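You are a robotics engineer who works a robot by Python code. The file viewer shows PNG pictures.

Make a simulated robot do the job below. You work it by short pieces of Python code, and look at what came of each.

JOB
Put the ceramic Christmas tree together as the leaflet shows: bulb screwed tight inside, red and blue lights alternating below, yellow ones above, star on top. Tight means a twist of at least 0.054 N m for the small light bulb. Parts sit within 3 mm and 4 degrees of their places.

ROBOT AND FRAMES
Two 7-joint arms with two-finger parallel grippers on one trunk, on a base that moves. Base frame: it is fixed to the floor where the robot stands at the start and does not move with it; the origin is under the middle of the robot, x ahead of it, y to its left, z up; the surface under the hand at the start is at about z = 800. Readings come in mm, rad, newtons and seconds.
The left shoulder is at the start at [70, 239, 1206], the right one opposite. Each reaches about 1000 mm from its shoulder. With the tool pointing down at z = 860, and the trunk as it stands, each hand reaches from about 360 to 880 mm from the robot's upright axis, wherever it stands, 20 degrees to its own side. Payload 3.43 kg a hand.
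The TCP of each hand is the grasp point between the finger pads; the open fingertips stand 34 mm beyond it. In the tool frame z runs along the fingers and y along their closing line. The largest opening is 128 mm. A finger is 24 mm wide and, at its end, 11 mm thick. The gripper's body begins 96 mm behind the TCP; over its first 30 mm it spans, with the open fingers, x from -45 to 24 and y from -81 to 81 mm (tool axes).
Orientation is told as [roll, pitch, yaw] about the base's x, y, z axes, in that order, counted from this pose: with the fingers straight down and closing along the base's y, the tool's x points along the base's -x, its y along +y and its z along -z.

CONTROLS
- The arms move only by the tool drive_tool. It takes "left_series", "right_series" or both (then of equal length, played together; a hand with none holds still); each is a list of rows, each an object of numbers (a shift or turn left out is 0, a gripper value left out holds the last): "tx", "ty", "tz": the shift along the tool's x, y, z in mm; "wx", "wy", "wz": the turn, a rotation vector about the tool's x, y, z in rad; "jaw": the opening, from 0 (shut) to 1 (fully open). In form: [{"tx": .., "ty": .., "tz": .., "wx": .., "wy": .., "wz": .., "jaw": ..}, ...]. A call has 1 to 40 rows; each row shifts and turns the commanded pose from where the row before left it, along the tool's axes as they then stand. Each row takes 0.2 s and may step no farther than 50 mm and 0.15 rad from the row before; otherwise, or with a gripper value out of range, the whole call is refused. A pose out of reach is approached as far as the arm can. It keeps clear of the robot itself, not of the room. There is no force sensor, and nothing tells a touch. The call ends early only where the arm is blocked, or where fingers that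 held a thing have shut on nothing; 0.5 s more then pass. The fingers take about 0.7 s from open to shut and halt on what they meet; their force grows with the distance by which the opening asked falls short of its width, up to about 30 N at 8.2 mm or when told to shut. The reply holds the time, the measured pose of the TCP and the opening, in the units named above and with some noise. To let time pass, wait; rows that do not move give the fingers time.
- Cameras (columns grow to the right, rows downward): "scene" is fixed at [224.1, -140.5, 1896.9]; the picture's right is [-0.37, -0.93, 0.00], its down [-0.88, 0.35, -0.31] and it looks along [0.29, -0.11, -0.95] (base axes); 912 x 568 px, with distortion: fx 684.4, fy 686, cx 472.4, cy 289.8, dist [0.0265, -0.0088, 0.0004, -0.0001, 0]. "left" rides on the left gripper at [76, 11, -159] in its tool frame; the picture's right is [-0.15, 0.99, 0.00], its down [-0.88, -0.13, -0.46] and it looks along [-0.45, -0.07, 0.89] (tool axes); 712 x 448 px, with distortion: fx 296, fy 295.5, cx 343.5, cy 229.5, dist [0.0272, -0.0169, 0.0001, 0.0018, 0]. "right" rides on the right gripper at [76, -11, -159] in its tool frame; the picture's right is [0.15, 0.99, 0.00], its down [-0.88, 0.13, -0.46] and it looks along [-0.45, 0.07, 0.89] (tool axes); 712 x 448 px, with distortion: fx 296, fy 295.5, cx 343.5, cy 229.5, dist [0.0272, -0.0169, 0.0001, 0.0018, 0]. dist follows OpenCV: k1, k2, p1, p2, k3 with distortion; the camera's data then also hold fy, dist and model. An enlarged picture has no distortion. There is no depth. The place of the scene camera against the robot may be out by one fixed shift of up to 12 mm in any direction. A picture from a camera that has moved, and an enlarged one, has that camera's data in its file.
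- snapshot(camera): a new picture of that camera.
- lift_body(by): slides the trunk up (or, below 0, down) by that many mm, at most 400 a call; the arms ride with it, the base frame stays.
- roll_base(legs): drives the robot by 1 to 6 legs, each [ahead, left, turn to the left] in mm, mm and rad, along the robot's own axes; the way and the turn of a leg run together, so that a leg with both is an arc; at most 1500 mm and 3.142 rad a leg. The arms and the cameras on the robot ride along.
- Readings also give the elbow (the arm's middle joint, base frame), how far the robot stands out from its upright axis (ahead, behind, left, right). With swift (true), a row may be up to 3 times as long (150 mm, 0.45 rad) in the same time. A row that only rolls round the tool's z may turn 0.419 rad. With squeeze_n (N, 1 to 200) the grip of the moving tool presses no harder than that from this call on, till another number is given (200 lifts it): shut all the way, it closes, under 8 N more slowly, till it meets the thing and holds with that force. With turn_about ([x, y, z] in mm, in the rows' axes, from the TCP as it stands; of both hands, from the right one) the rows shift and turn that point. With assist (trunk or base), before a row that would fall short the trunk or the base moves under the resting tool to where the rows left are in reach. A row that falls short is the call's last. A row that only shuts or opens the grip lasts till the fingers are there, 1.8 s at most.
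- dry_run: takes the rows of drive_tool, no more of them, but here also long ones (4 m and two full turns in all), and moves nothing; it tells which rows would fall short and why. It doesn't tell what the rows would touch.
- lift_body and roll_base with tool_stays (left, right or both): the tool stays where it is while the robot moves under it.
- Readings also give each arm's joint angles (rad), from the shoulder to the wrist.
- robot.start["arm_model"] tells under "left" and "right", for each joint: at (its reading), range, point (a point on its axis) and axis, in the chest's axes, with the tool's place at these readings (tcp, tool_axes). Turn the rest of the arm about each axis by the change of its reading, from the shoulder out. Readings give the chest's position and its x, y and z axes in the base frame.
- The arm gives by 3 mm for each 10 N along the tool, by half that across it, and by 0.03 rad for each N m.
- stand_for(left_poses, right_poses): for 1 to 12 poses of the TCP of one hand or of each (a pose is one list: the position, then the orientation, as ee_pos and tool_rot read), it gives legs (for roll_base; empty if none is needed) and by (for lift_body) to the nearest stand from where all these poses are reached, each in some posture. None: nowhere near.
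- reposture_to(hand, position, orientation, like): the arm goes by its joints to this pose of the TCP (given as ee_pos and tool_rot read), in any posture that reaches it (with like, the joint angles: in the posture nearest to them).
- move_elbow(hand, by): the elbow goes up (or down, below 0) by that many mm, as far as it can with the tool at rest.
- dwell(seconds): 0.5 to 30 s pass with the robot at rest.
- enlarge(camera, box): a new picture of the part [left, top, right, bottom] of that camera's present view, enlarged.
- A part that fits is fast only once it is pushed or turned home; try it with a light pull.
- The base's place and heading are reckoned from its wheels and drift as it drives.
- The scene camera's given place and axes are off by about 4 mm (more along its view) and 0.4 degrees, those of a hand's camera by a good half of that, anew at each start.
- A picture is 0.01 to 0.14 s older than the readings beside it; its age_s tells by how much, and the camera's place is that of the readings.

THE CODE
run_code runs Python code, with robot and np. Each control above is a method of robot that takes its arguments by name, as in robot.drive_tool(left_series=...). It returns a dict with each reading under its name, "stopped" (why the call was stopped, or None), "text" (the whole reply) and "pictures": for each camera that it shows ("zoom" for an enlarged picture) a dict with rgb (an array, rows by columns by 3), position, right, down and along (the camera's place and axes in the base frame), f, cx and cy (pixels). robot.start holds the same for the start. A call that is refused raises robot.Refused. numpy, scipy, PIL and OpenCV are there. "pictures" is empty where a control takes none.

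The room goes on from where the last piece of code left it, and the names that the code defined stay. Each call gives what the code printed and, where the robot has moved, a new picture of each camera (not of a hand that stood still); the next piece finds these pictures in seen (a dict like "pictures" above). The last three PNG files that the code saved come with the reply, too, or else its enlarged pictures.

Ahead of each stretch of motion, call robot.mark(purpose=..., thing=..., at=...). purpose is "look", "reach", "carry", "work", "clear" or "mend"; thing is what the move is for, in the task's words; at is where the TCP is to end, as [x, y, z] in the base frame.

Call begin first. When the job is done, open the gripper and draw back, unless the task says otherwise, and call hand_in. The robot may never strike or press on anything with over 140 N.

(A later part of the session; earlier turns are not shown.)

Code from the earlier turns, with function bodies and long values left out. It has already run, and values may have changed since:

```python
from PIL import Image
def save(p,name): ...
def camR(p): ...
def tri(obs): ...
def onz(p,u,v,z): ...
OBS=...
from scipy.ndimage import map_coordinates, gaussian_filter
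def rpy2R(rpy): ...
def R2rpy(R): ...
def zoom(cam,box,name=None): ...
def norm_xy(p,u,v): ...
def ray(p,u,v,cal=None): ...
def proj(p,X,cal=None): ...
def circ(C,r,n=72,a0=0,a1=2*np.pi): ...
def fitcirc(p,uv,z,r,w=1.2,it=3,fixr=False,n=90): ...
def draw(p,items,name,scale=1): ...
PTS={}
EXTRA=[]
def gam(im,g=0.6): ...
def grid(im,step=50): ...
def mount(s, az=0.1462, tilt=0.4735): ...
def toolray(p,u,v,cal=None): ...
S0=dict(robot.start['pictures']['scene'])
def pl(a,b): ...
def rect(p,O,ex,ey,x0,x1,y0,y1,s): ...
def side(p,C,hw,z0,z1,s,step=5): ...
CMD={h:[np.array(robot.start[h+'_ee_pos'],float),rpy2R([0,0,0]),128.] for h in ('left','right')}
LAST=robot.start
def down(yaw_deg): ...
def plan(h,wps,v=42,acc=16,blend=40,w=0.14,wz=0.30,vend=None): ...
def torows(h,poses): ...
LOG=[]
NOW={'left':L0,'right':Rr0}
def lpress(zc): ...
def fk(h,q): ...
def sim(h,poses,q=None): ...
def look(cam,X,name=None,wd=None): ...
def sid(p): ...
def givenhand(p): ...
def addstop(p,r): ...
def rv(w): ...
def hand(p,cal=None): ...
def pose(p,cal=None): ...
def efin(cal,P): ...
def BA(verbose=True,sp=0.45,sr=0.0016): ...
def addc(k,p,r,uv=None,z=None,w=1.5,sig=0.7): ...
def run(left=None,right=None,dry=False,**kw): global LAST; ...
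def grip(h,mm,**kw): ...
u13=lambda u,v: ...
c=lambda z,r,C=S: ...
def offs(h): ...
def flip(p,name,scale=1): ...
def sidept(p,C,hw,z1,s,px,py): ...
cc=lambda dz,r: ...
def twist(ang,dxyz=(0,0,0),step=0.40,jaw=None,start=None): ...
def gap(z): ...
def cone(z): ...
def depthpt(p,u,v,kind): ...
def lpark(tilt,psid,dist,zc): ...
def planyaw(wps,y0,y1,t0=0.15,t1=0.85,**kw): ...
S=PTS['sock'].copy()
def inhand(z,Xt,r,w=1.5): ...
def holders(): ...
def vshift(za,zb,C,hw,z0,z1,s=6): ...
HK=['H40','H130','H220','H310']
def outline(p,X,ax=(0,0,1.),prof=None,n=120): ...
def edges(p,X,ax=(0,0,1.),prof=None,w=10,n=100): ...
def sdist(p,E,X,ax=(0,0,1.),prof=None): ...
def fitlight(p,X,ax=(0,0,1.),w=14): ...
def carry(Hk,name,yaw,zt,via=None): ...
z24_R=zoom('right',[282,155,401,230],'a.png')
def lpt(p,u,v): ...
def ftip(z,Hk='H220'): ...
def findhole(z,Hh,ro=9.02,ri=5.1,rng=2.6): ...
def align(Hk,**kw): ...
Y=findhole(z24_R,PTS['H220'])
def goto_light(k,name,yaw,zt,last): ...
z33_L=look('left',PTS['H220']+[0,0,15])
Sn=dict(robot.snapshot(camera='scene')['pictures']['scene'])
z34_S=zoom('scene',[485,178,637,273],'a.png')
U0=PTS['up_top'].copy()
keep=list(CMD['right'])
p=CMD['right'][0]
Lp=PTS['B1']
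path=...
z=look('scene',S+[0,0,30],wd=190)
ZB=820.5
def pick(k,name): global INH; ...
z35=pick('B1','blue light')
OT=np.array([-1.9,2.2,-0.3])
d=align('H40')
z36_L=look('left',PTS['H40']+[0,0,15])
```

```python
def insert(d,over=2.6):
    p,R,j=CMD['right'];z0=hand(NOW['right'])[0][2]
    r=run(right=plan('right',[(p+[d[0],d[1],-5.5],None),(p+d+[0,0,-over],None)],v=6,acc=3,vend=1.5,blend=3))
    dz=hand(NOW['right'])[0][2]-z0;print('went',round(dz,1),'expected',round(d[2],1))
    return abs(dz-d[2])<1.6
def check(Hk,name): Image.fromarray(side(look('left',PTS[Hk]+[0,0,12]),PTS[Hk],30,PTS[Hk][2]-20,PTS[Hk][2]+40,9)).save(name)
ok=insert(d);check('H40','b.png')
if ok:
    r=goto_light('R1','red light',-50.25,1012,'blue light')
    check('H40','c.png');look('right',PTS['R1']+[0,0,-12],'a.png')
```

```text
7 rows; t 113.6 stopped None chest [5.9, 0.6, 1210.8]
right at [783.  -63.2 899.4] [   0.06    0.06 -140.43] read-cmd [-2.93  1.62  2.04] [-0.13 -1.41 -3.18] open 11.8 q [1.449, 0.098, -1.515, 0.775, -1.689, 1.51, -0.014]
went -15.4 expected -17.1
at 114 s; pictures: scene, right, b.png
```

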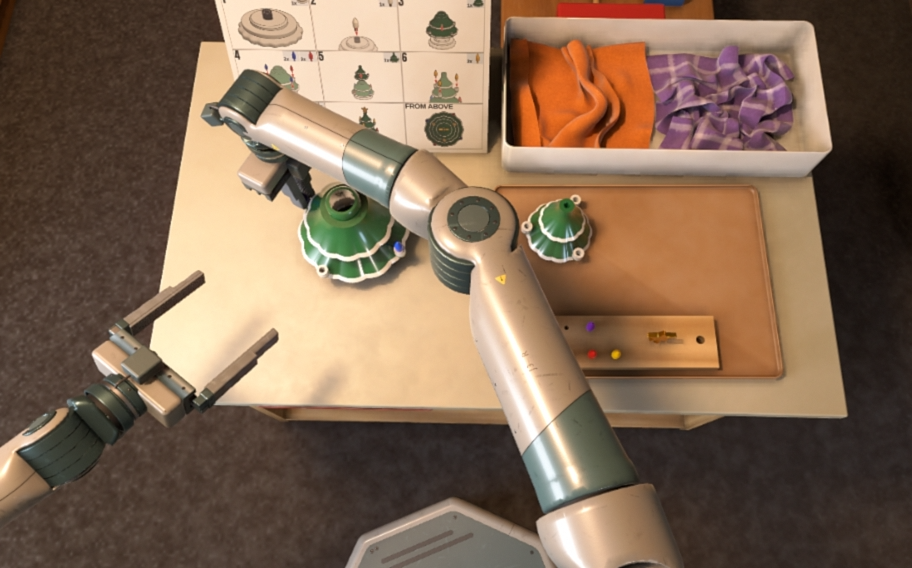

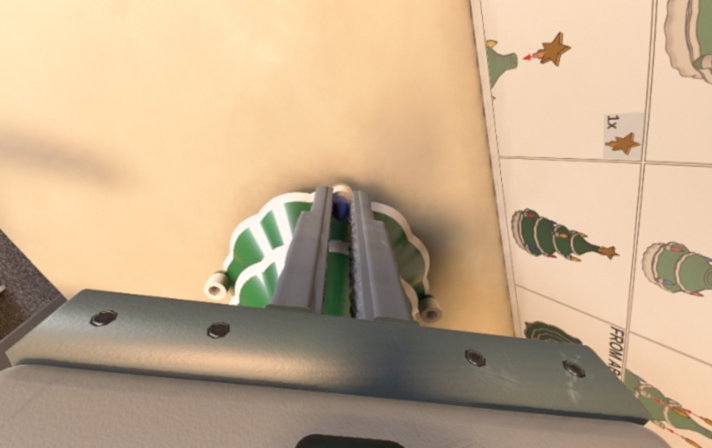

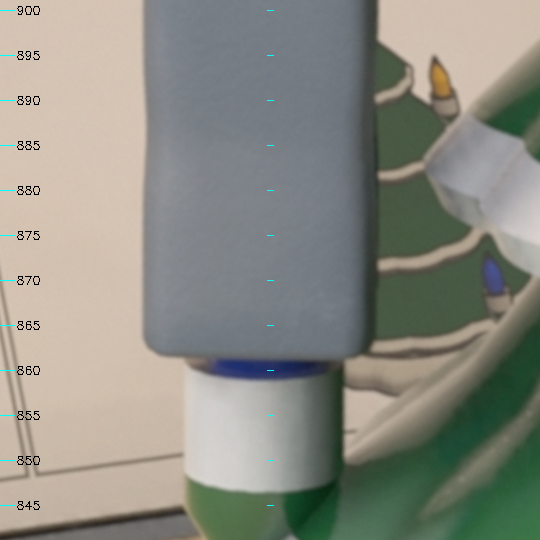

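```python
r=goto_light('R1','red light',-50.25,1012,'blue light')
check('H40','c.png');look('right',PTS['R1']+[0,0,-12],'a.png')
```

```text
1 rows; t 114.4 stopped None chest [6.1, 0.5, 1210.7]
right at [783.4 -62.2 896.5] [   0.06   -0.06 -140.43] read-cmd [-2.53  2.62 -0.86] [-1.41  0.13 -3.18] open 25.6 q [1.447, 0.098, -1.517, 0.771, -1.689, 1.508, -0.016]
22 rows every row is in reach
22 rows; t 119.9 stopped None chest [4.9, -0.4, 1210.9]
right at [ 448.5 -348.9  887.6] [ -0.06   0.11 -50.48] read-cmd [-1.11  2.19 -0.7 ] [ 0.9   2.05 -3.97] open 25.6 q [1.314, 1.19, -1.532, 2.244, -1.773, 1.473, -1.199]
at 120 s; pictures: scene, right, c.png, a.png
```

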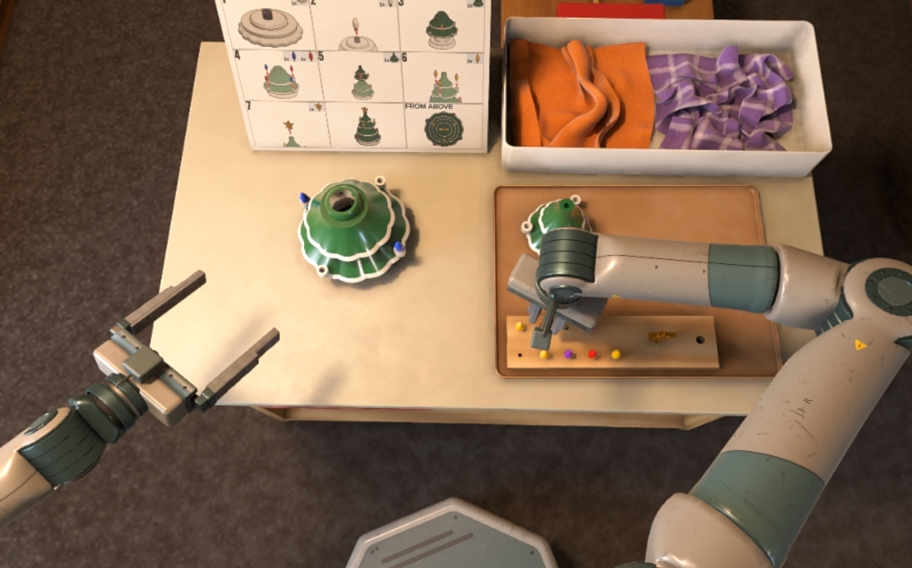

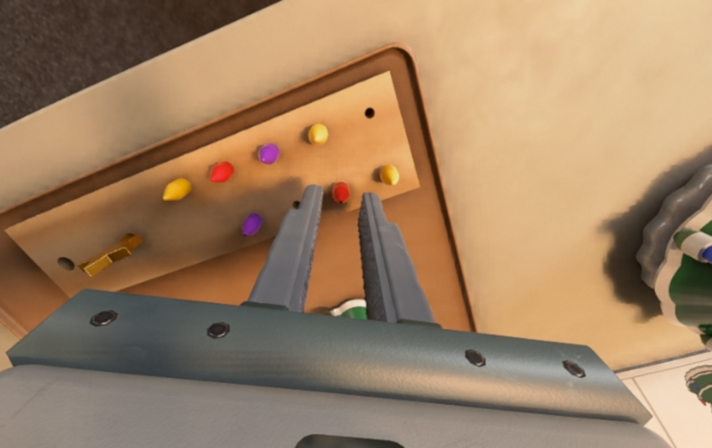

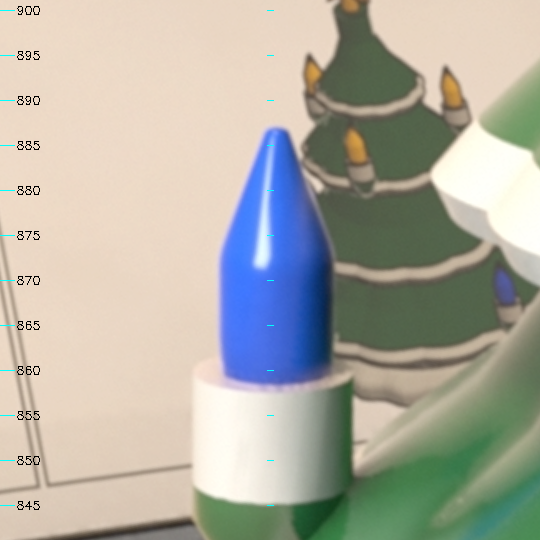

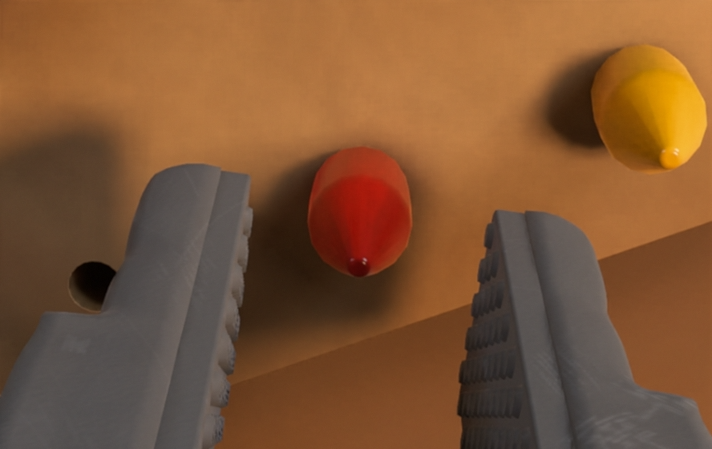

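```python
def treecheck(keys):
    z=look('scene',S+[0,0,30],wd=190);out=[]
    for k in keys: q=fitcirc(z,proj(z,PTS[k]),PTS[k][2],9.05,w=2);out.append((k,(onz(z,*q[0],PTS[k][2])-PTS[k])[:2],round(q[3],2)))
    print(out);assert all(np.linalg.norm(o[1])<1.5 and o[2]>0.5 for o in out)
treecheck(['H130','H310'])
z37=pick('R1','red light');save(z37,'c.png')
OT=np.array([-1.9,2.2,-0.9])
r=carry('H310','red light',-50.25,975)
d=align('H310')
look('scene',PTS['H310'],'b.png')
```

```text
[('H130', array([-0.06, -0.14]), 0.88), ('H310', array([-0.02,  0.1 ]), 0.99)]
light [ 448.28 -348.93  820.5 ] 0.75 hand [ 448.5 -348.9  887.6]
5 rows; t 121.4 stopped None chest [4.8, -0.4, 1210.9]
right at [ 447.7 -349.1  856.2] [ -0.06   0.11 -50.48] read-cmd [-1.7   2.02 -2.  ] [ 0.9   2.05 -3.97] open 25.6 q [1.257, 1.18, -1.553, 2.224, -1.836, 1.426, -1.199]
in tool [ 0.18  0.4  35.7 ] 0.78
1 rows; t 122.3 stopped None chest [4.8, -0.4, 1210.9]
right at [ 448.2 -349.1  856.5] [ -0.06   0.23 -50.48] read-cmd [-1.2   2.02 -1.7 ] [ 2.44  3.32 -3.97] open 11.6 q [1.257, 1.178, -1.553, 2.22, -1.833, 1.426, -1.201]
held [ 0.16 -0.2  35.7 ] 0.64
18 rows every row is in reach
18 rows; t 127.0 stopped None chest [6.2, 1.5, 1208.7]
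right at [ 772.6 -188.2  915.8] [  0.     0.06 -50.53] read-cmd [-1.39  3.77 -0.93] [ 0.77  0.64 -4.97] open 11.6 q [1.457, 0.374, -1.485, 1.021, -1.684, 1.55, -1.618]
light moved in hand [ 0.15 -0.13  0.  ] 0.63 hole-model [0.8 1.2 0. ] hole-light [  0.31  -0.4  -18.97]
at 127 s; pictures: scene, right, c.png, a.png, b.png
```

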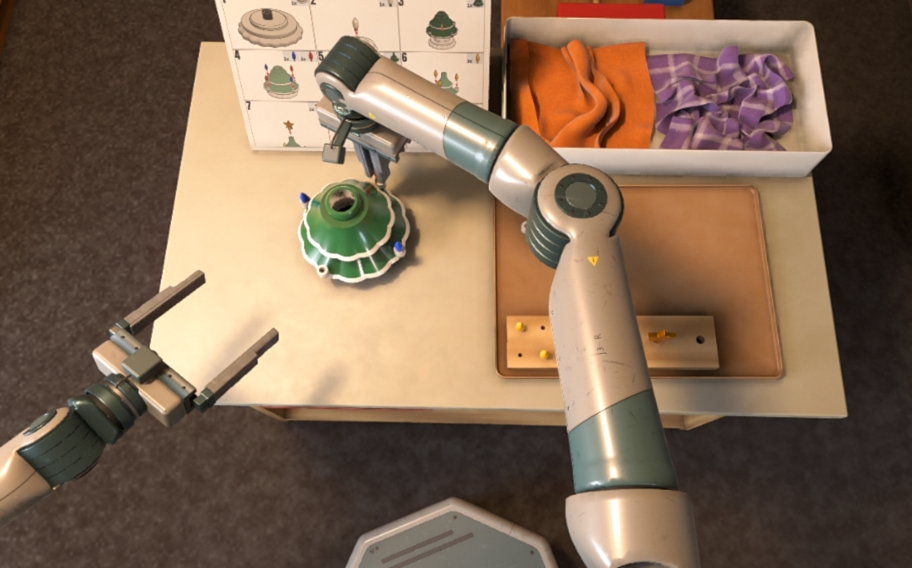

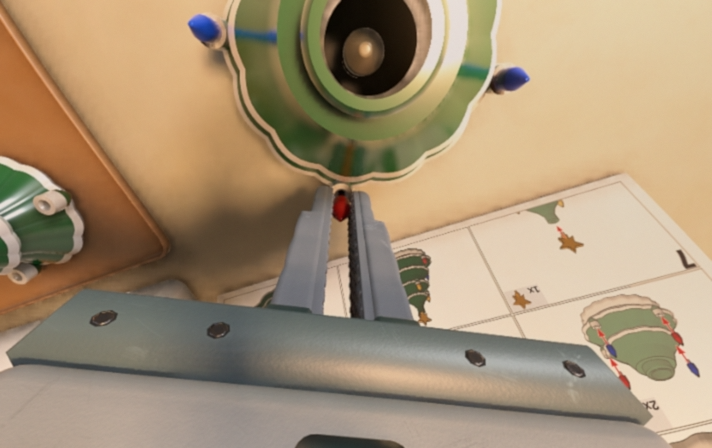

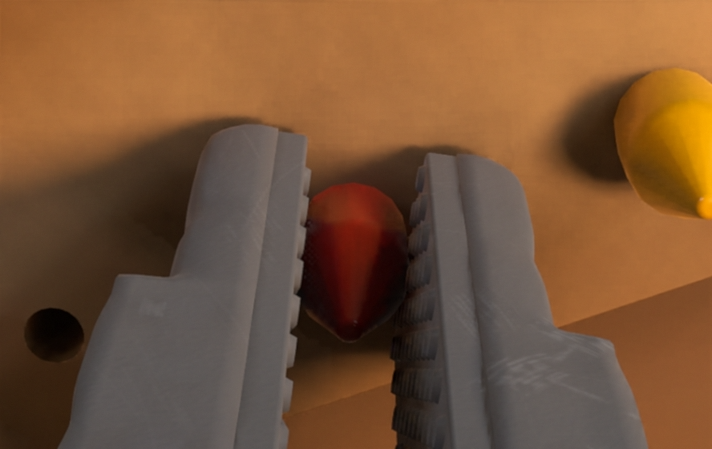

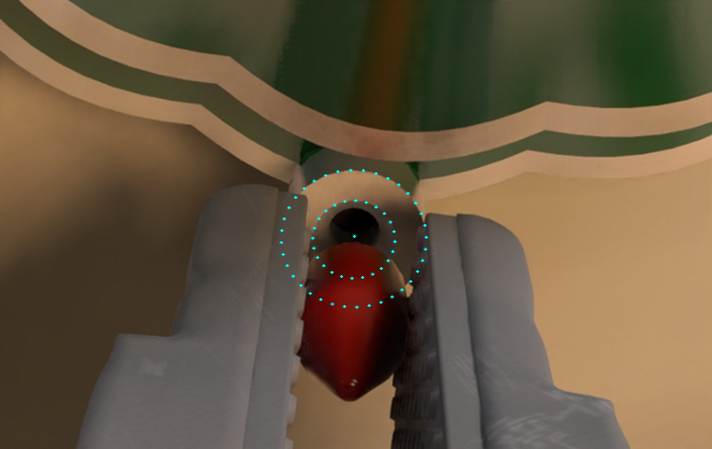

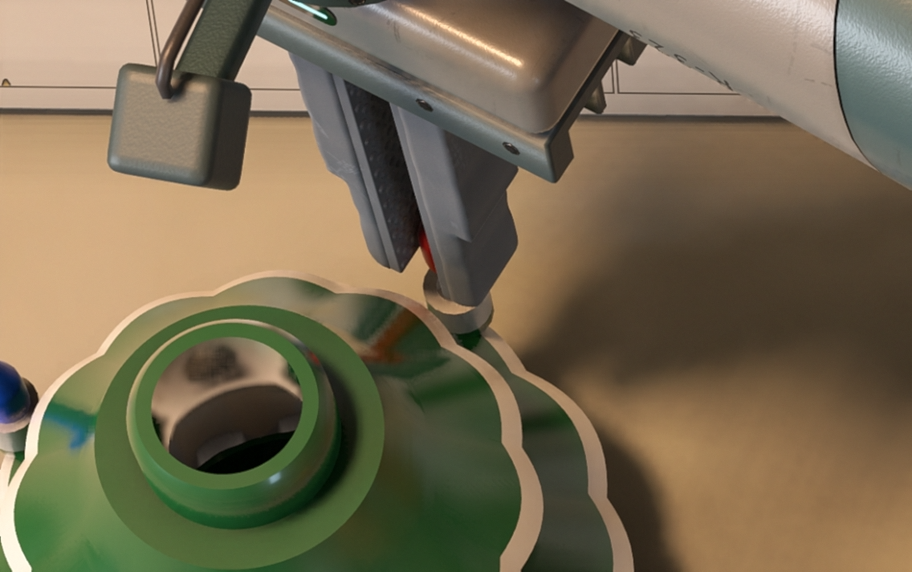

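```python
def insert(d,over=2.4):
    p,R,j=CMD['right'];z0=hand(NOW['right'])[0][2]
    r=run(right=plan('right',[(p+[d[0],d[1],-5.5],None),(p+d+[0,0,-over],None)],v=6,acc=3,vend=1.5,blend=3))
    dz=hand(NOW['right'])[0][2]-z0;print('went',round(dz,1),'expected',round(d[2],1))
    return abs(dz-d[2])<2.5
ok=insert(d);zoom('right',[282,155,401,230],'b.png')
if ok:
    r=goto_light('R2','red light',-50.25,968,'red light')
    look('scene',PTS['H310'],'c.png');look('right',PTS['R2']+[0,0,-12],'a.png')
```

```text
7 rows; t 128.5 stopped None chest [4.0, 1.4, 1208.9]
right at [ 772.1 -187.9  898.4] [  0.23   0.06 -50.53] read-cmd [-2.21  4.46  3.04] [ 3.32 -2.44 -4.97] open 11.6 q [1.433, 0.37, -1.491, 1.005, -1.695, 1.524, -1.628]
went -17.4 expected -19.0
1 rows; t 129.3 stopped None chest [4.5, 1.0, 1208.7]
right at [ 771.7 -189.9  894.1] [  0.     0.11 -50.53] read-cmd [-2.61  2.46 -1.26] [ 1.54  1.28 -4.97] open 25.4 q [1.429, 0.372, -1.492, 1.009, -1.696, 1.52, -1.627]
18 rows every row is in reach
18 rows; t 134.1 stopped None chest [4.7, -0.2, 1208.8]
right at [ 377.9 -402.4  887.6] [  0.11   0.23 -50.53] read-cmd [-1.86  2.82 -1.3 ] [ 4.36  1.01 -4.98] open 25.4 q [1.241, 1.422, -1.506, 2.379, -1.794, 1.422, -1.29]
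at 134 s; pictures: scene, right, b.png, c.png, a.png
```

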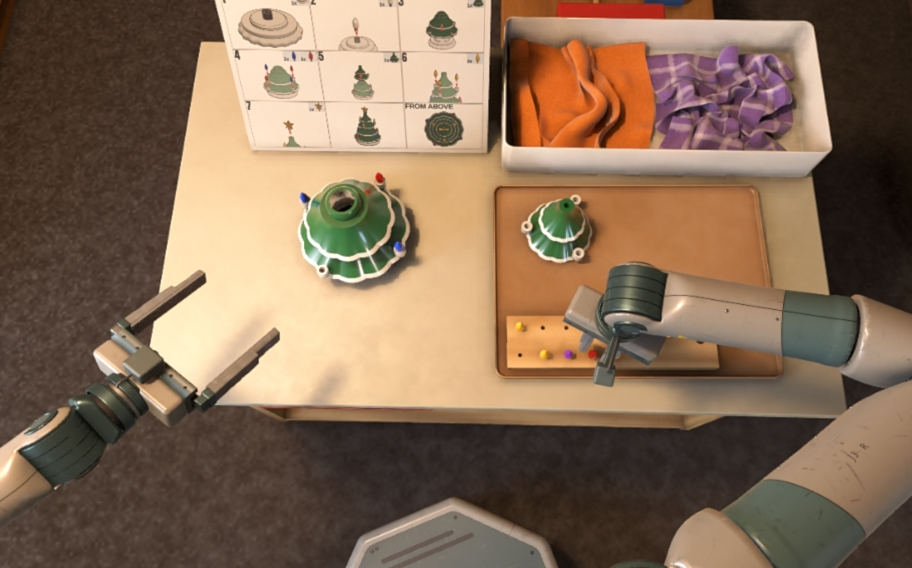

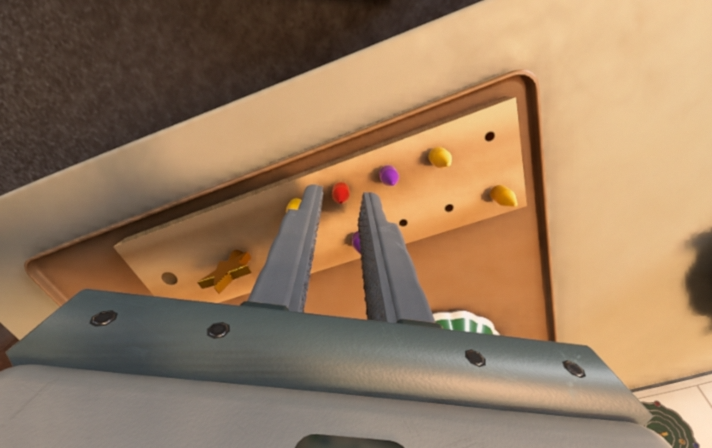

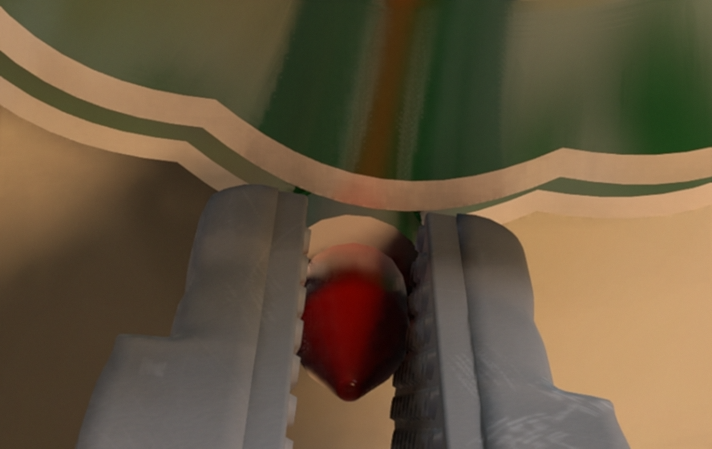

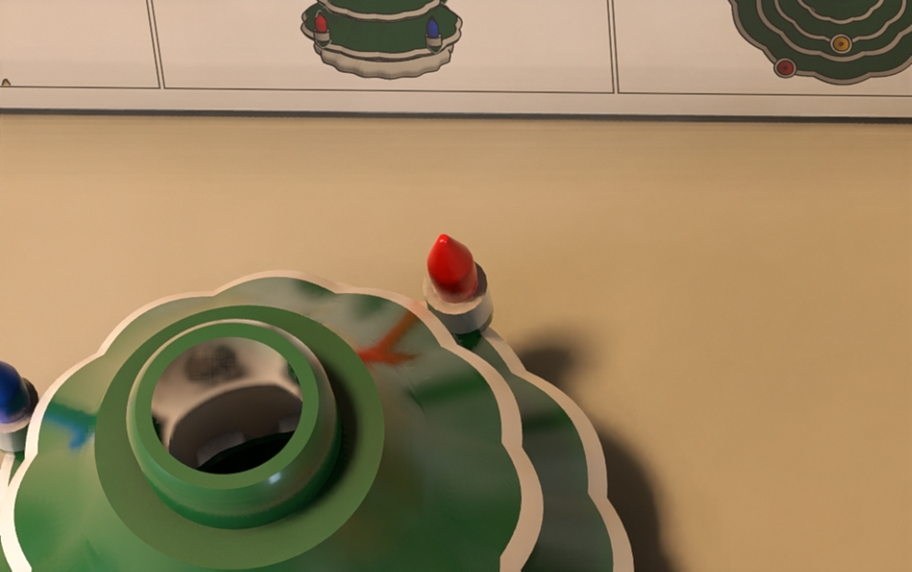

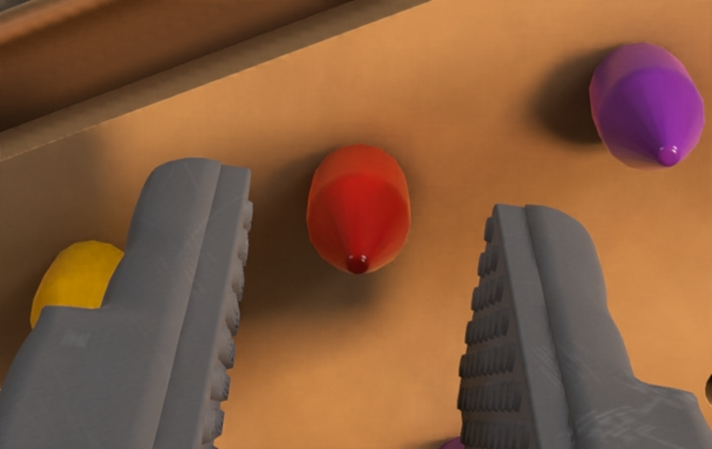

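```python
treecheck(['H130'])
z38_S=zoom('scene',[485,178,637,273])
PTS['Ua']=PTS['U']+PTS['up_a']-PTS['up_top'];OBS['Ua']=[];addc('Ua',z38_S,9.05,w=2.5);print(proj(z38_S,PTS['U']),fitcirc(z38_S,proj(z38_S,PTS['U']),913.2,12,w=2))
z39=pick('R2','red light');save(z39,'c.png')
r=carry('H130','red light',-50.25,970)
d=align('H130');check('H130','b.png')
```

```text
[('H130', array([-0.06, -0.14]), 0.88)]
circle Ua scene [561.7  449.47] r 9.13 0.08 0.96
[492.22 162.97] (array([490.85, 164.32]), np.float64(11.91750280118609), 0.05377899199006997, 0.9555555555555556)
light [ 377.94 -402.67  820.5 ] 0.79 hand [ 377.9 -402.4  887.6]
5 rows; t 135.6 stopped None chest [4.2, -0.9, 1210.0]
right at [ 377.  -403.4  857.7] [  0.06   0.17 -50.42] read-cmd [-2.81  2.09 -1.1 ] [ 2.95  1.15 -2.97] open 25.4 q [1.237, 1.407, -1.6, 2.351, -1.866, 1.354, -1.285]
in tool [ 0.56 -0.06 37.2 ] 0.78
1 rows; t 137.1 stopped None chest [4.2, -0.9, 1210.0]
right at [ 377.6 -401.8  857.6] [  0.23  -0.17 -50.31] read-cmd [-2.21  3.69 -1.2 ] [ 0.25 -4.99 -0.97] open 11.6 q [1.236, 1.407, -1.6, 2.354, -1.873, 1.353, -1.279]
held [ 0.42 -0.12 37.2 ] 0.44
20 rows every row is in reach
20 rows; t 142.0 stopped None chest [4.7, 0.9, 1209.7]
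right at [657.  -50.1 917.4] [ -0.29   0.11 -50.36] read-cmd [-2.09  3.77 -0.83] [-1.65  5.12 -1.97] open 11.6 q [1.442, 0.319, -1.51, 1.466, -1.696, 1.58, -1.119]
light moved in hand [ 0.06 -0.1   0.  ] 0.72 hole-model [0.  0.3 0. ] hole-light [  0.38  -1.21 -19.07]
at 142 s; pictures: scene, right, c.png, a.png, b.png
```

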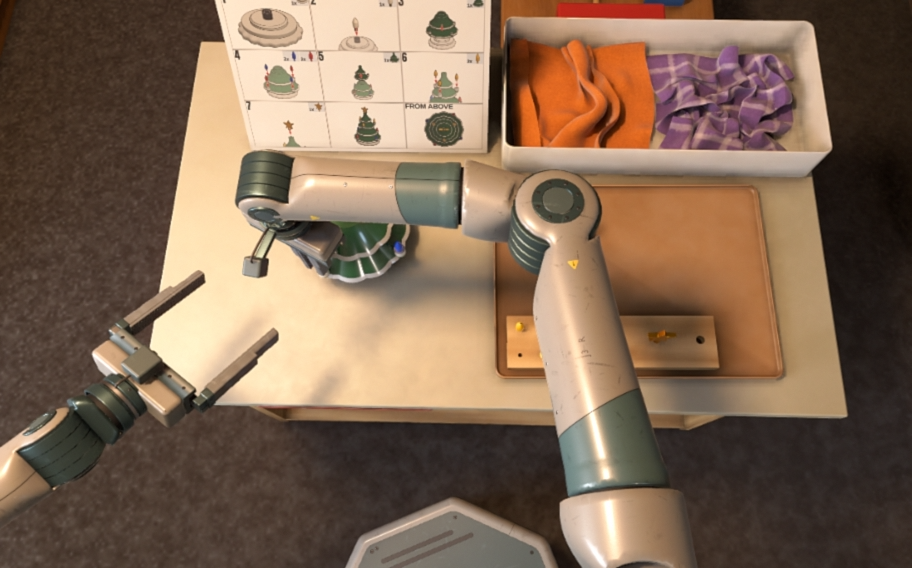

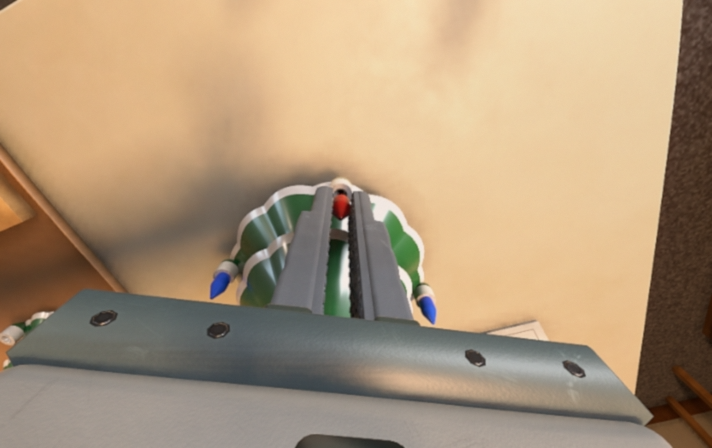

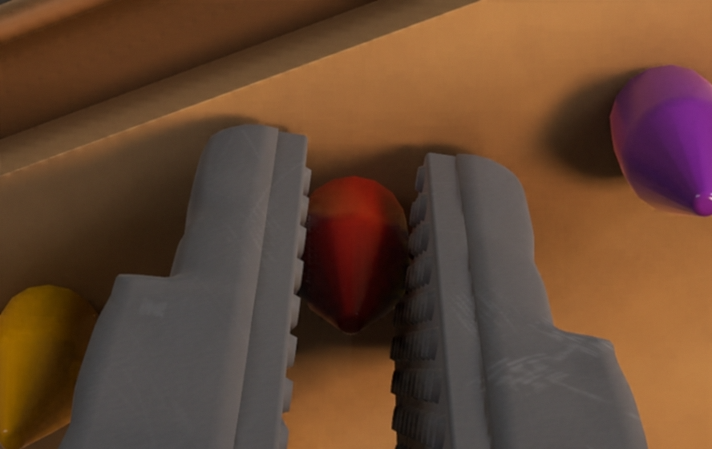

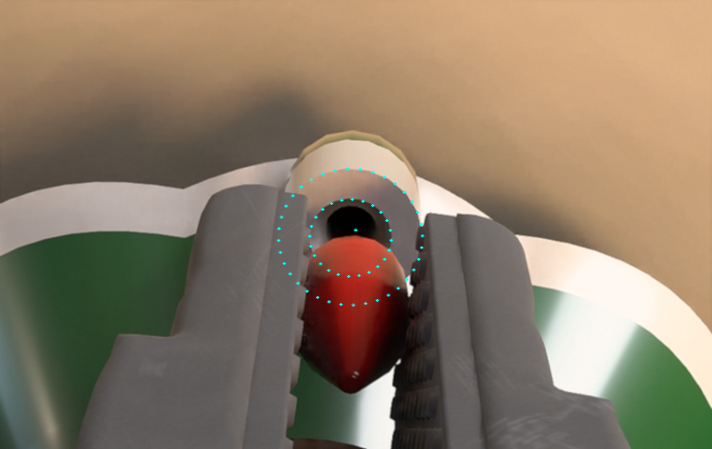

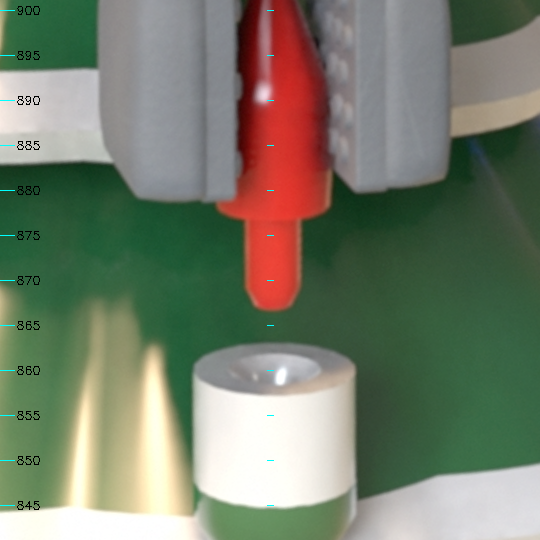

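```python
d[2]=-18.4;d[:2]=[0.25,-0.9]
ok=insert(d);check('H130','b.png')
if ok:
    U=onz(z38_S,490.85,164.32,913.2);PTS['U']=U.copy();print(U)
    p,R,j=CMD['right']
    robot.mark(purpose='clear',thing='red light',at=hand(NOW['right'])[0].tolist())
    grip('right',26)
    robot.mark(purpose='reach',thing='upper tier of the tree',at=[float(U[0]),float(U[1]),931.])
    OT=np.array([-1.9,2.6,-0.9])
    path=plan('right',[([p[0],p[1],1010],None),(np.array([U[0],U[1],1010])-OT,down(-51.75),46),(np.array([U[0],U[1],966])-OT,None)],blend=[40,34],acc=12,vend=8)
    r=run(right=path,dry=True);assert r['text'].startswith('every row')
    r=run(right=path)
    z40_R=look('right',U,'a.png');flip(look('left',S+[0,0,25],wd=200),'c.png',1.3)
```

```text
7 rows; t 143.6 stopped None chest [4.4, 1.3, 1209.8]
right at [657.5 -51.3 898.3] [ -0.17   0.17 -50.36] read-cmd [-1.84  3.47  0.87] [ 0.39  4.22 -1.97] open 11.6 q [1.415, 0.323, -1.52, 1.459, -1.716, 1.553, -1.129]
went -19.1 expected -18.4
[ 595.66 -444.2   913.2 ]
1 rows; t 144.3 stopped None chest [4.7, 0.9, 1209.7]
right at [658.3 -52.9 896.9] [ -0.17   0.17 -50.36] read-cmd [-1.04  1.87 -0.53] [ 0.39  4.22 -1.97] open 25.7 q [1.414, 0.323, -1.52, 1.457, -1.717, 1.553, -1.129]
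17 rows every row is in reach
17 rows; t 148.8 stopped None chest [4.6, -0.4, 1208.7]
right at [ 595.8 -445.3  967.2] [  0.23   0.11 -51.85] read-cmd [-1.76  1.5   0.3 ] [ 4.05 -1.91 -1.8 ] open 44.8 q [1.473, 1.098, -1.443, 1.696, -1.613, 1.609, -1.642]
at 149 s; pictures: scene, right, b.png, a.png, c.png
```

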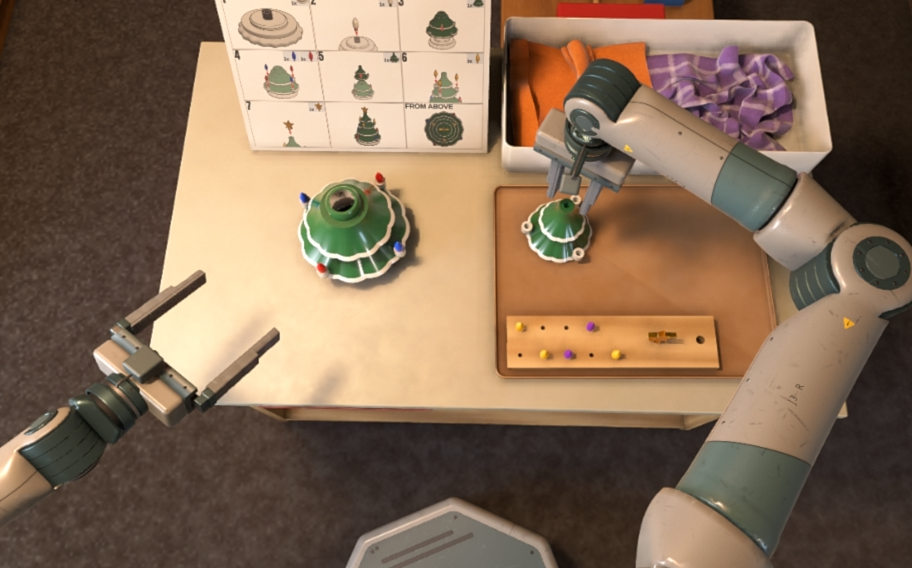

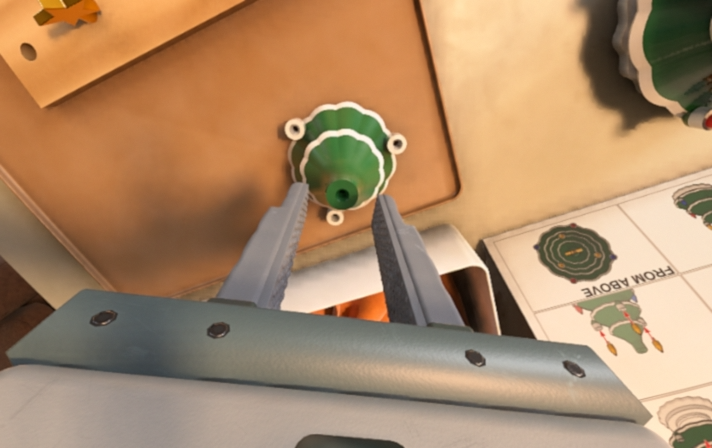

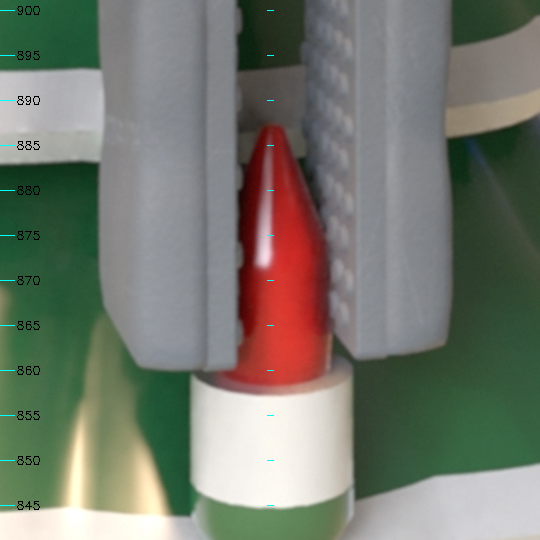

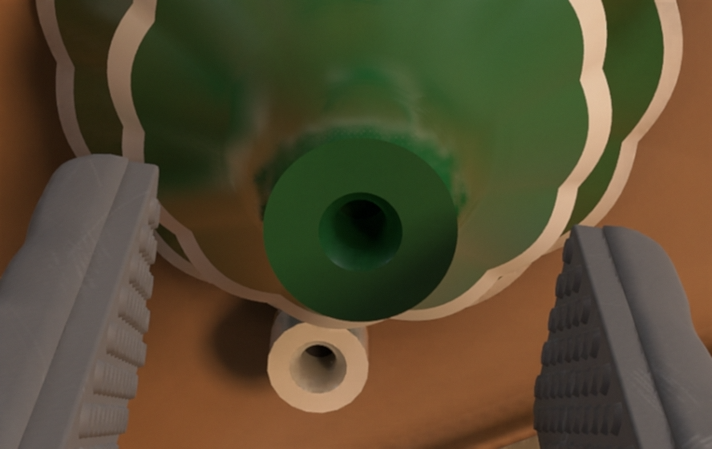

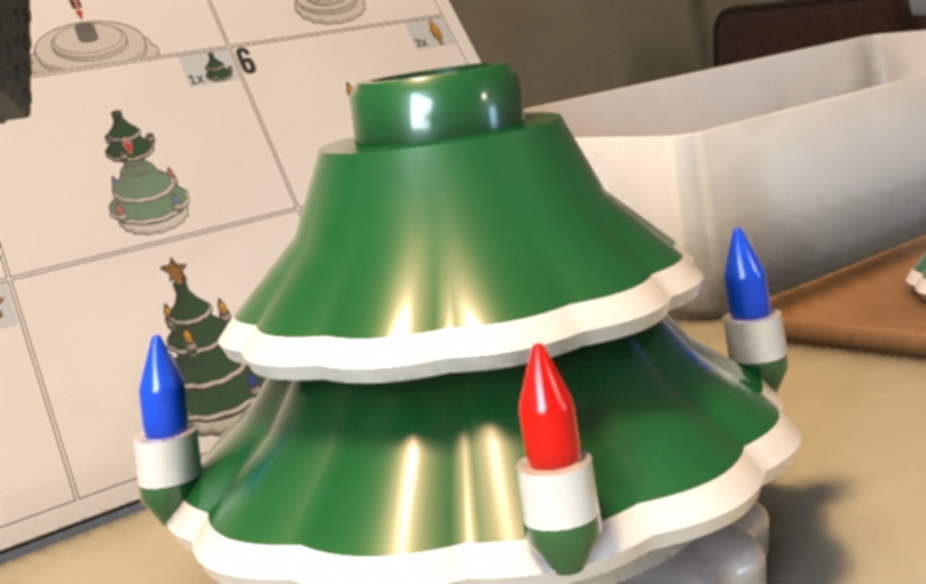

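```python
UK=['Ua','Ub','Uc']
addc('U',z40_R,12,w=1.6)
for k in UK: addc(k,look('right',PTS[k]),9.05,w=2.2)
EXTRA.append(lambda cal,P:np.r_[(np.array([P[k][2] for k in UK])-P['up_a'][2])/0.2,(P['U'][2]-P['up_top'][2])/0.2,(sum(P[k] for k in UK)/3-P['U'])[:2]/0.2,(np.linalg.norm(P['Ua']-P['Ub'])-np.linalg.norm(P['up_a']-P['up_b']))/0.1])
BA(UK+['U','neck','H40'],sp=0.7,sr=0.002)
U=PTS['U'].copy();t,R=hand(z40_R)
angs=[np.degrees(np.arctan2(*(PTS[k]-U)[1::-1])) for k in UK];print(angs,[np.degrees(np.arctan2(*(PTS[k]-PTS['neck'])[1::-1])) for k in HK],t,np.degrees(R2rpy(R)))
assert np.linalg.norm((U-t)[:2])<4
p,Rc,j=CMD['right'];d=np.r_[U[:2],930.]-t
r=run(right=plan('right',[(p+d*[1,1,0.5],None),(p+d,None)],v=14,acc=8,vend=4,blend=8))
r=grip('right',0,squeeze_n=30)
z41_R=zoom('right',[282,165,401,240],'a.png');t,R=hand(z41_R)
HT={k:R.T@(PTS[k]-t) for k in ('Ua','Ub')};UT=R.T@(U-t);print(inhand(z41_R,UT,5.1,w=1.2));h0=holders();print(h0)
flip(look('left',U+[0,0,-30]),'c.png')
```

```text
circle U right [359.86 231.38] r 12.02 0.03 0.89
circle Ua right [359.68 224.84] r 9.04 0.03 1.0
circle Ub right [356.78 229.59] r 9.04 0.03 1.0
circle Uc right [359.28 228.93] r 9.04 0.04 0.89
scene [-5.59  2.19  5.44] [ 0.13  0.12 -0.04] sd [1.41 1.63 1.02]
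left [ 0.5  -0.95 -1.2 ] [ 0.12 -0.04  0.06] sd [0.37 0.4  0.58]
right [ 1.7  -2.43  5.48] [ 0.19 -0.04  0.07] sd [0.26 0.31 0.54]
fin [-0.11  0.05 -0.2 ] [-0. -0.  0.] sd [0.09 0.15 0.38]
 stop right 79.1 -read [0.4  0.14 0.7 ] [ 1.69 -0.21  0.6 ] -given [ 0.82 -2.17  1.31] [0.34 1.65 1.08]
 stop left 79.1 -read [ 0.1  -0.86 -0.9 ] [ 0.12  0.54 -1.34] -given [ 1.3  -0.5  -0.89] [ 0.1   2.67 -0.49]
 stop right 83.5 -read [ 0.26 -1.04  0.22] [-0.64 -0.44 -0.82] -given [ 1.49 -2.52 -1.57] [-0.17 -1.03  0.08]
 stop right 85.4 -read [-0.41  0.22  0.1 ] [0.09 0.13 0.06] -given [ 2.32 -1.77 -0.65] [-0.3   1.89 -0.26]
 stop right 93.2 -read [-0.43 -0.09 -0.14] [-0.12  0.18  1.69] -given [-0.59 -1.23 -0.48] [0.45 0.61 0.32]
 stop right 148.8 -read [-0.59  0.25 -0.49] [-0.75  0.45  0.9 ] -given [ 2.48 -2.61 -0.33] [ 0.63 -0.03 -1.12]
H40 [783.65 -62.9  861.17] sd [0.41 0.39 0.63] [0.3, 0.7, 0.1]
neck [ 714.56 -120.47  950.1 ] sd [0.35 0.34 0.66] [0.2, 0.5]
U [ 595.83 -444.34  913.18] sd [0.3  0.32 0.59] [0.2, 0.2]
Ub [ 616.33 -392.22  832.37] sd [0.31 0.31 0.6 ] [0.2, 0.2]
Uc [ 630.69 -488.06  832.36] sd [0.35 0.37 0.61] [0.3, 0.1]
Ua [ 540.47 -452.54  832.36] sd [0.3  0.33 0.6 ] [0.2, 0.1]
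cost 56.9 209
[np.float64(-171.56923353366068), np.float64(68.52261075644562), np.float64(-51.4390778717226)] [np.float64(39.80016295225767), np.float64(129.79358449711748), np.float64(-140.2353907055492), np.float64(-50.26156658147997)] [ 595.21 -445.05  966.71] [  0.18   0.1  -51.8 ]
6 rows; t 150.4 stopped None chest [4.7, -0.5, 1208.7]
right at [ 595.6 -443.1  930.2] [  0.23   0.11 -51.85] read-cmd [-2.58  2.99  0.01] [ 4.05 -1.91 -1.8 ] open 44.8 q [1.412, 1.091, -1.459, 1.688, -1.648, 1.545, -1.644]
1 rows; t 151.1 stopped None chest [4.0, -1.3, 1209.8]
right at [ 596.8 -443.5  930.6] [  0.23   0.11 -51.85] read-cmd [-1.38  2.59  0.41] [ 4.05 -1.91 -1.8 ] open 25.2 q [1.414, 1.091, -1.457, 1.686, -1.648, 1.548, -1.646]
((array([350.89, 298.63]), np.float64(5.130495260840939), 0.026849756103553446, 0.9555555555555556), array([ 0.16, -0.07, 17.42]))
{'Ua': array([ 27.67, -48.76,  98.1 ]), 'Ub': array([28.19, 47.84, 98.47])}
at 151 s; pictures: scene, right, a.png, c.png
```

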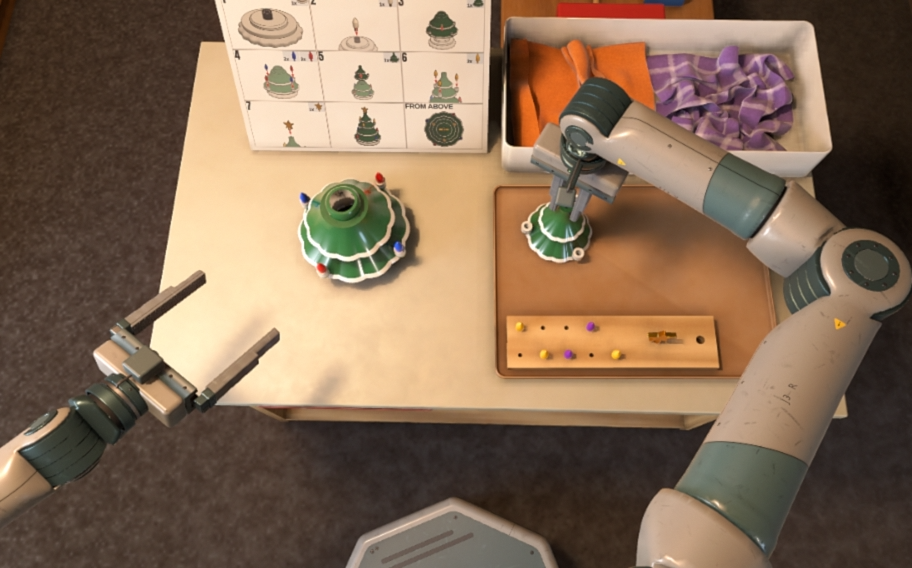

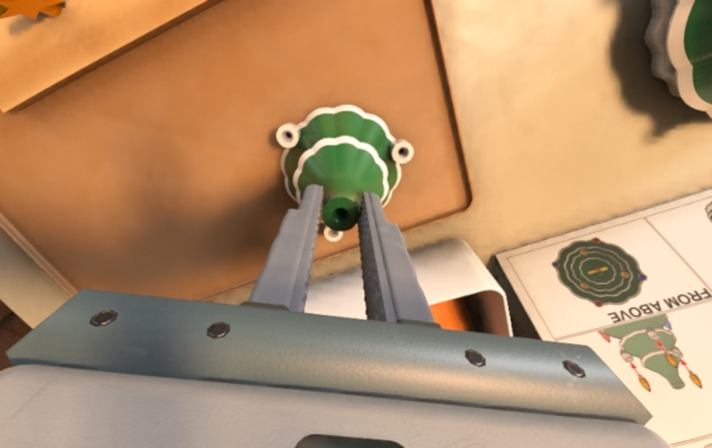

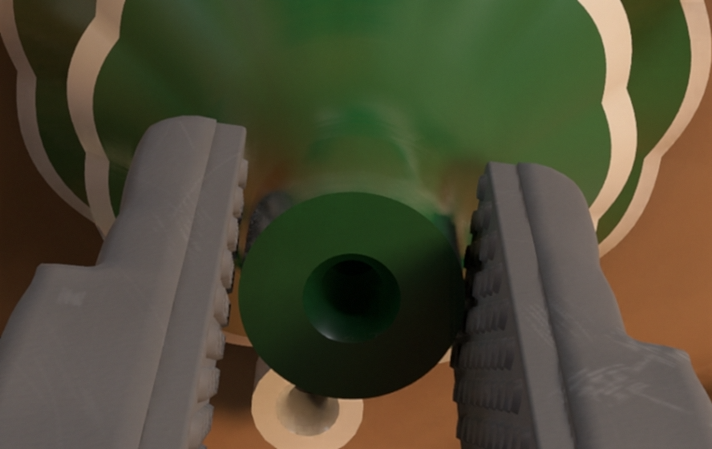

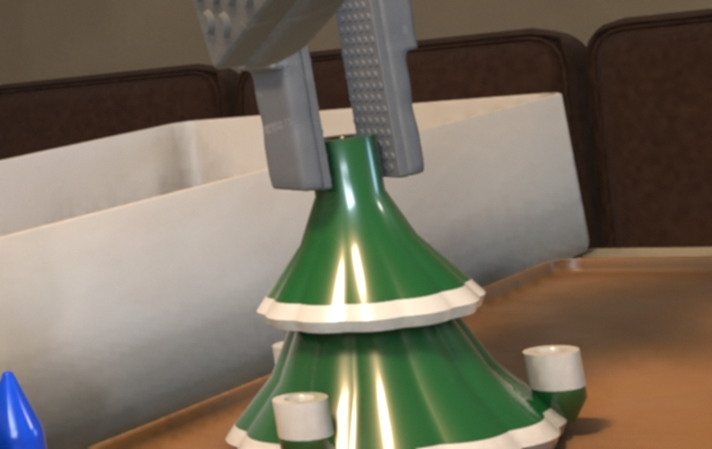

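```python
N=PTS['neck'].copy()
robot.mark(purpose='carry',thing='upper tier of the tree',at=[float(N[0]),float(N[1]),1059.])
p,R,j=CMD['right']
r=run(right=plan('right',[(p+[0,0,15],None)],v=6,acc=3))
z=zoom('right',[282,165,401,240],'a.png');print(inhand(z,UT,5.1,w=1.2));h1=holders();print({k:h1[k]-h0[k] for k in h0})
t,R=hand(z);Image.fromarray(side(look('left',U+[0,0,0]),U,40,880,950,10)).save('c.png')
```

```text
5 rows; t 152.7 stopped None chest [5.8, 0.3, 1208.5]
right at [ 595.9 -443.9  944. ] [  0.11   0.17 -51.74] read-cmd [-2.28  2.19 -1.19] [3.59 0.29 0.2 ] open 23.6 q [1.431, 1.093, -1.447, 1.689, -1.635, 1.573, -1.644]
((array([350.2 , 289.35]), np.float64(5.066539726191219), 0.02901303338131056, 0.9666666666666667), array([ 1.2 , -0.29, 17.42]))
{'Ua': array([0.45, 0.92, 0.  ]), 'Ub': array([ 0.25,  0.08, -0.  ])}
at 153 s; pictures: scene, right, a.png, c.png
```

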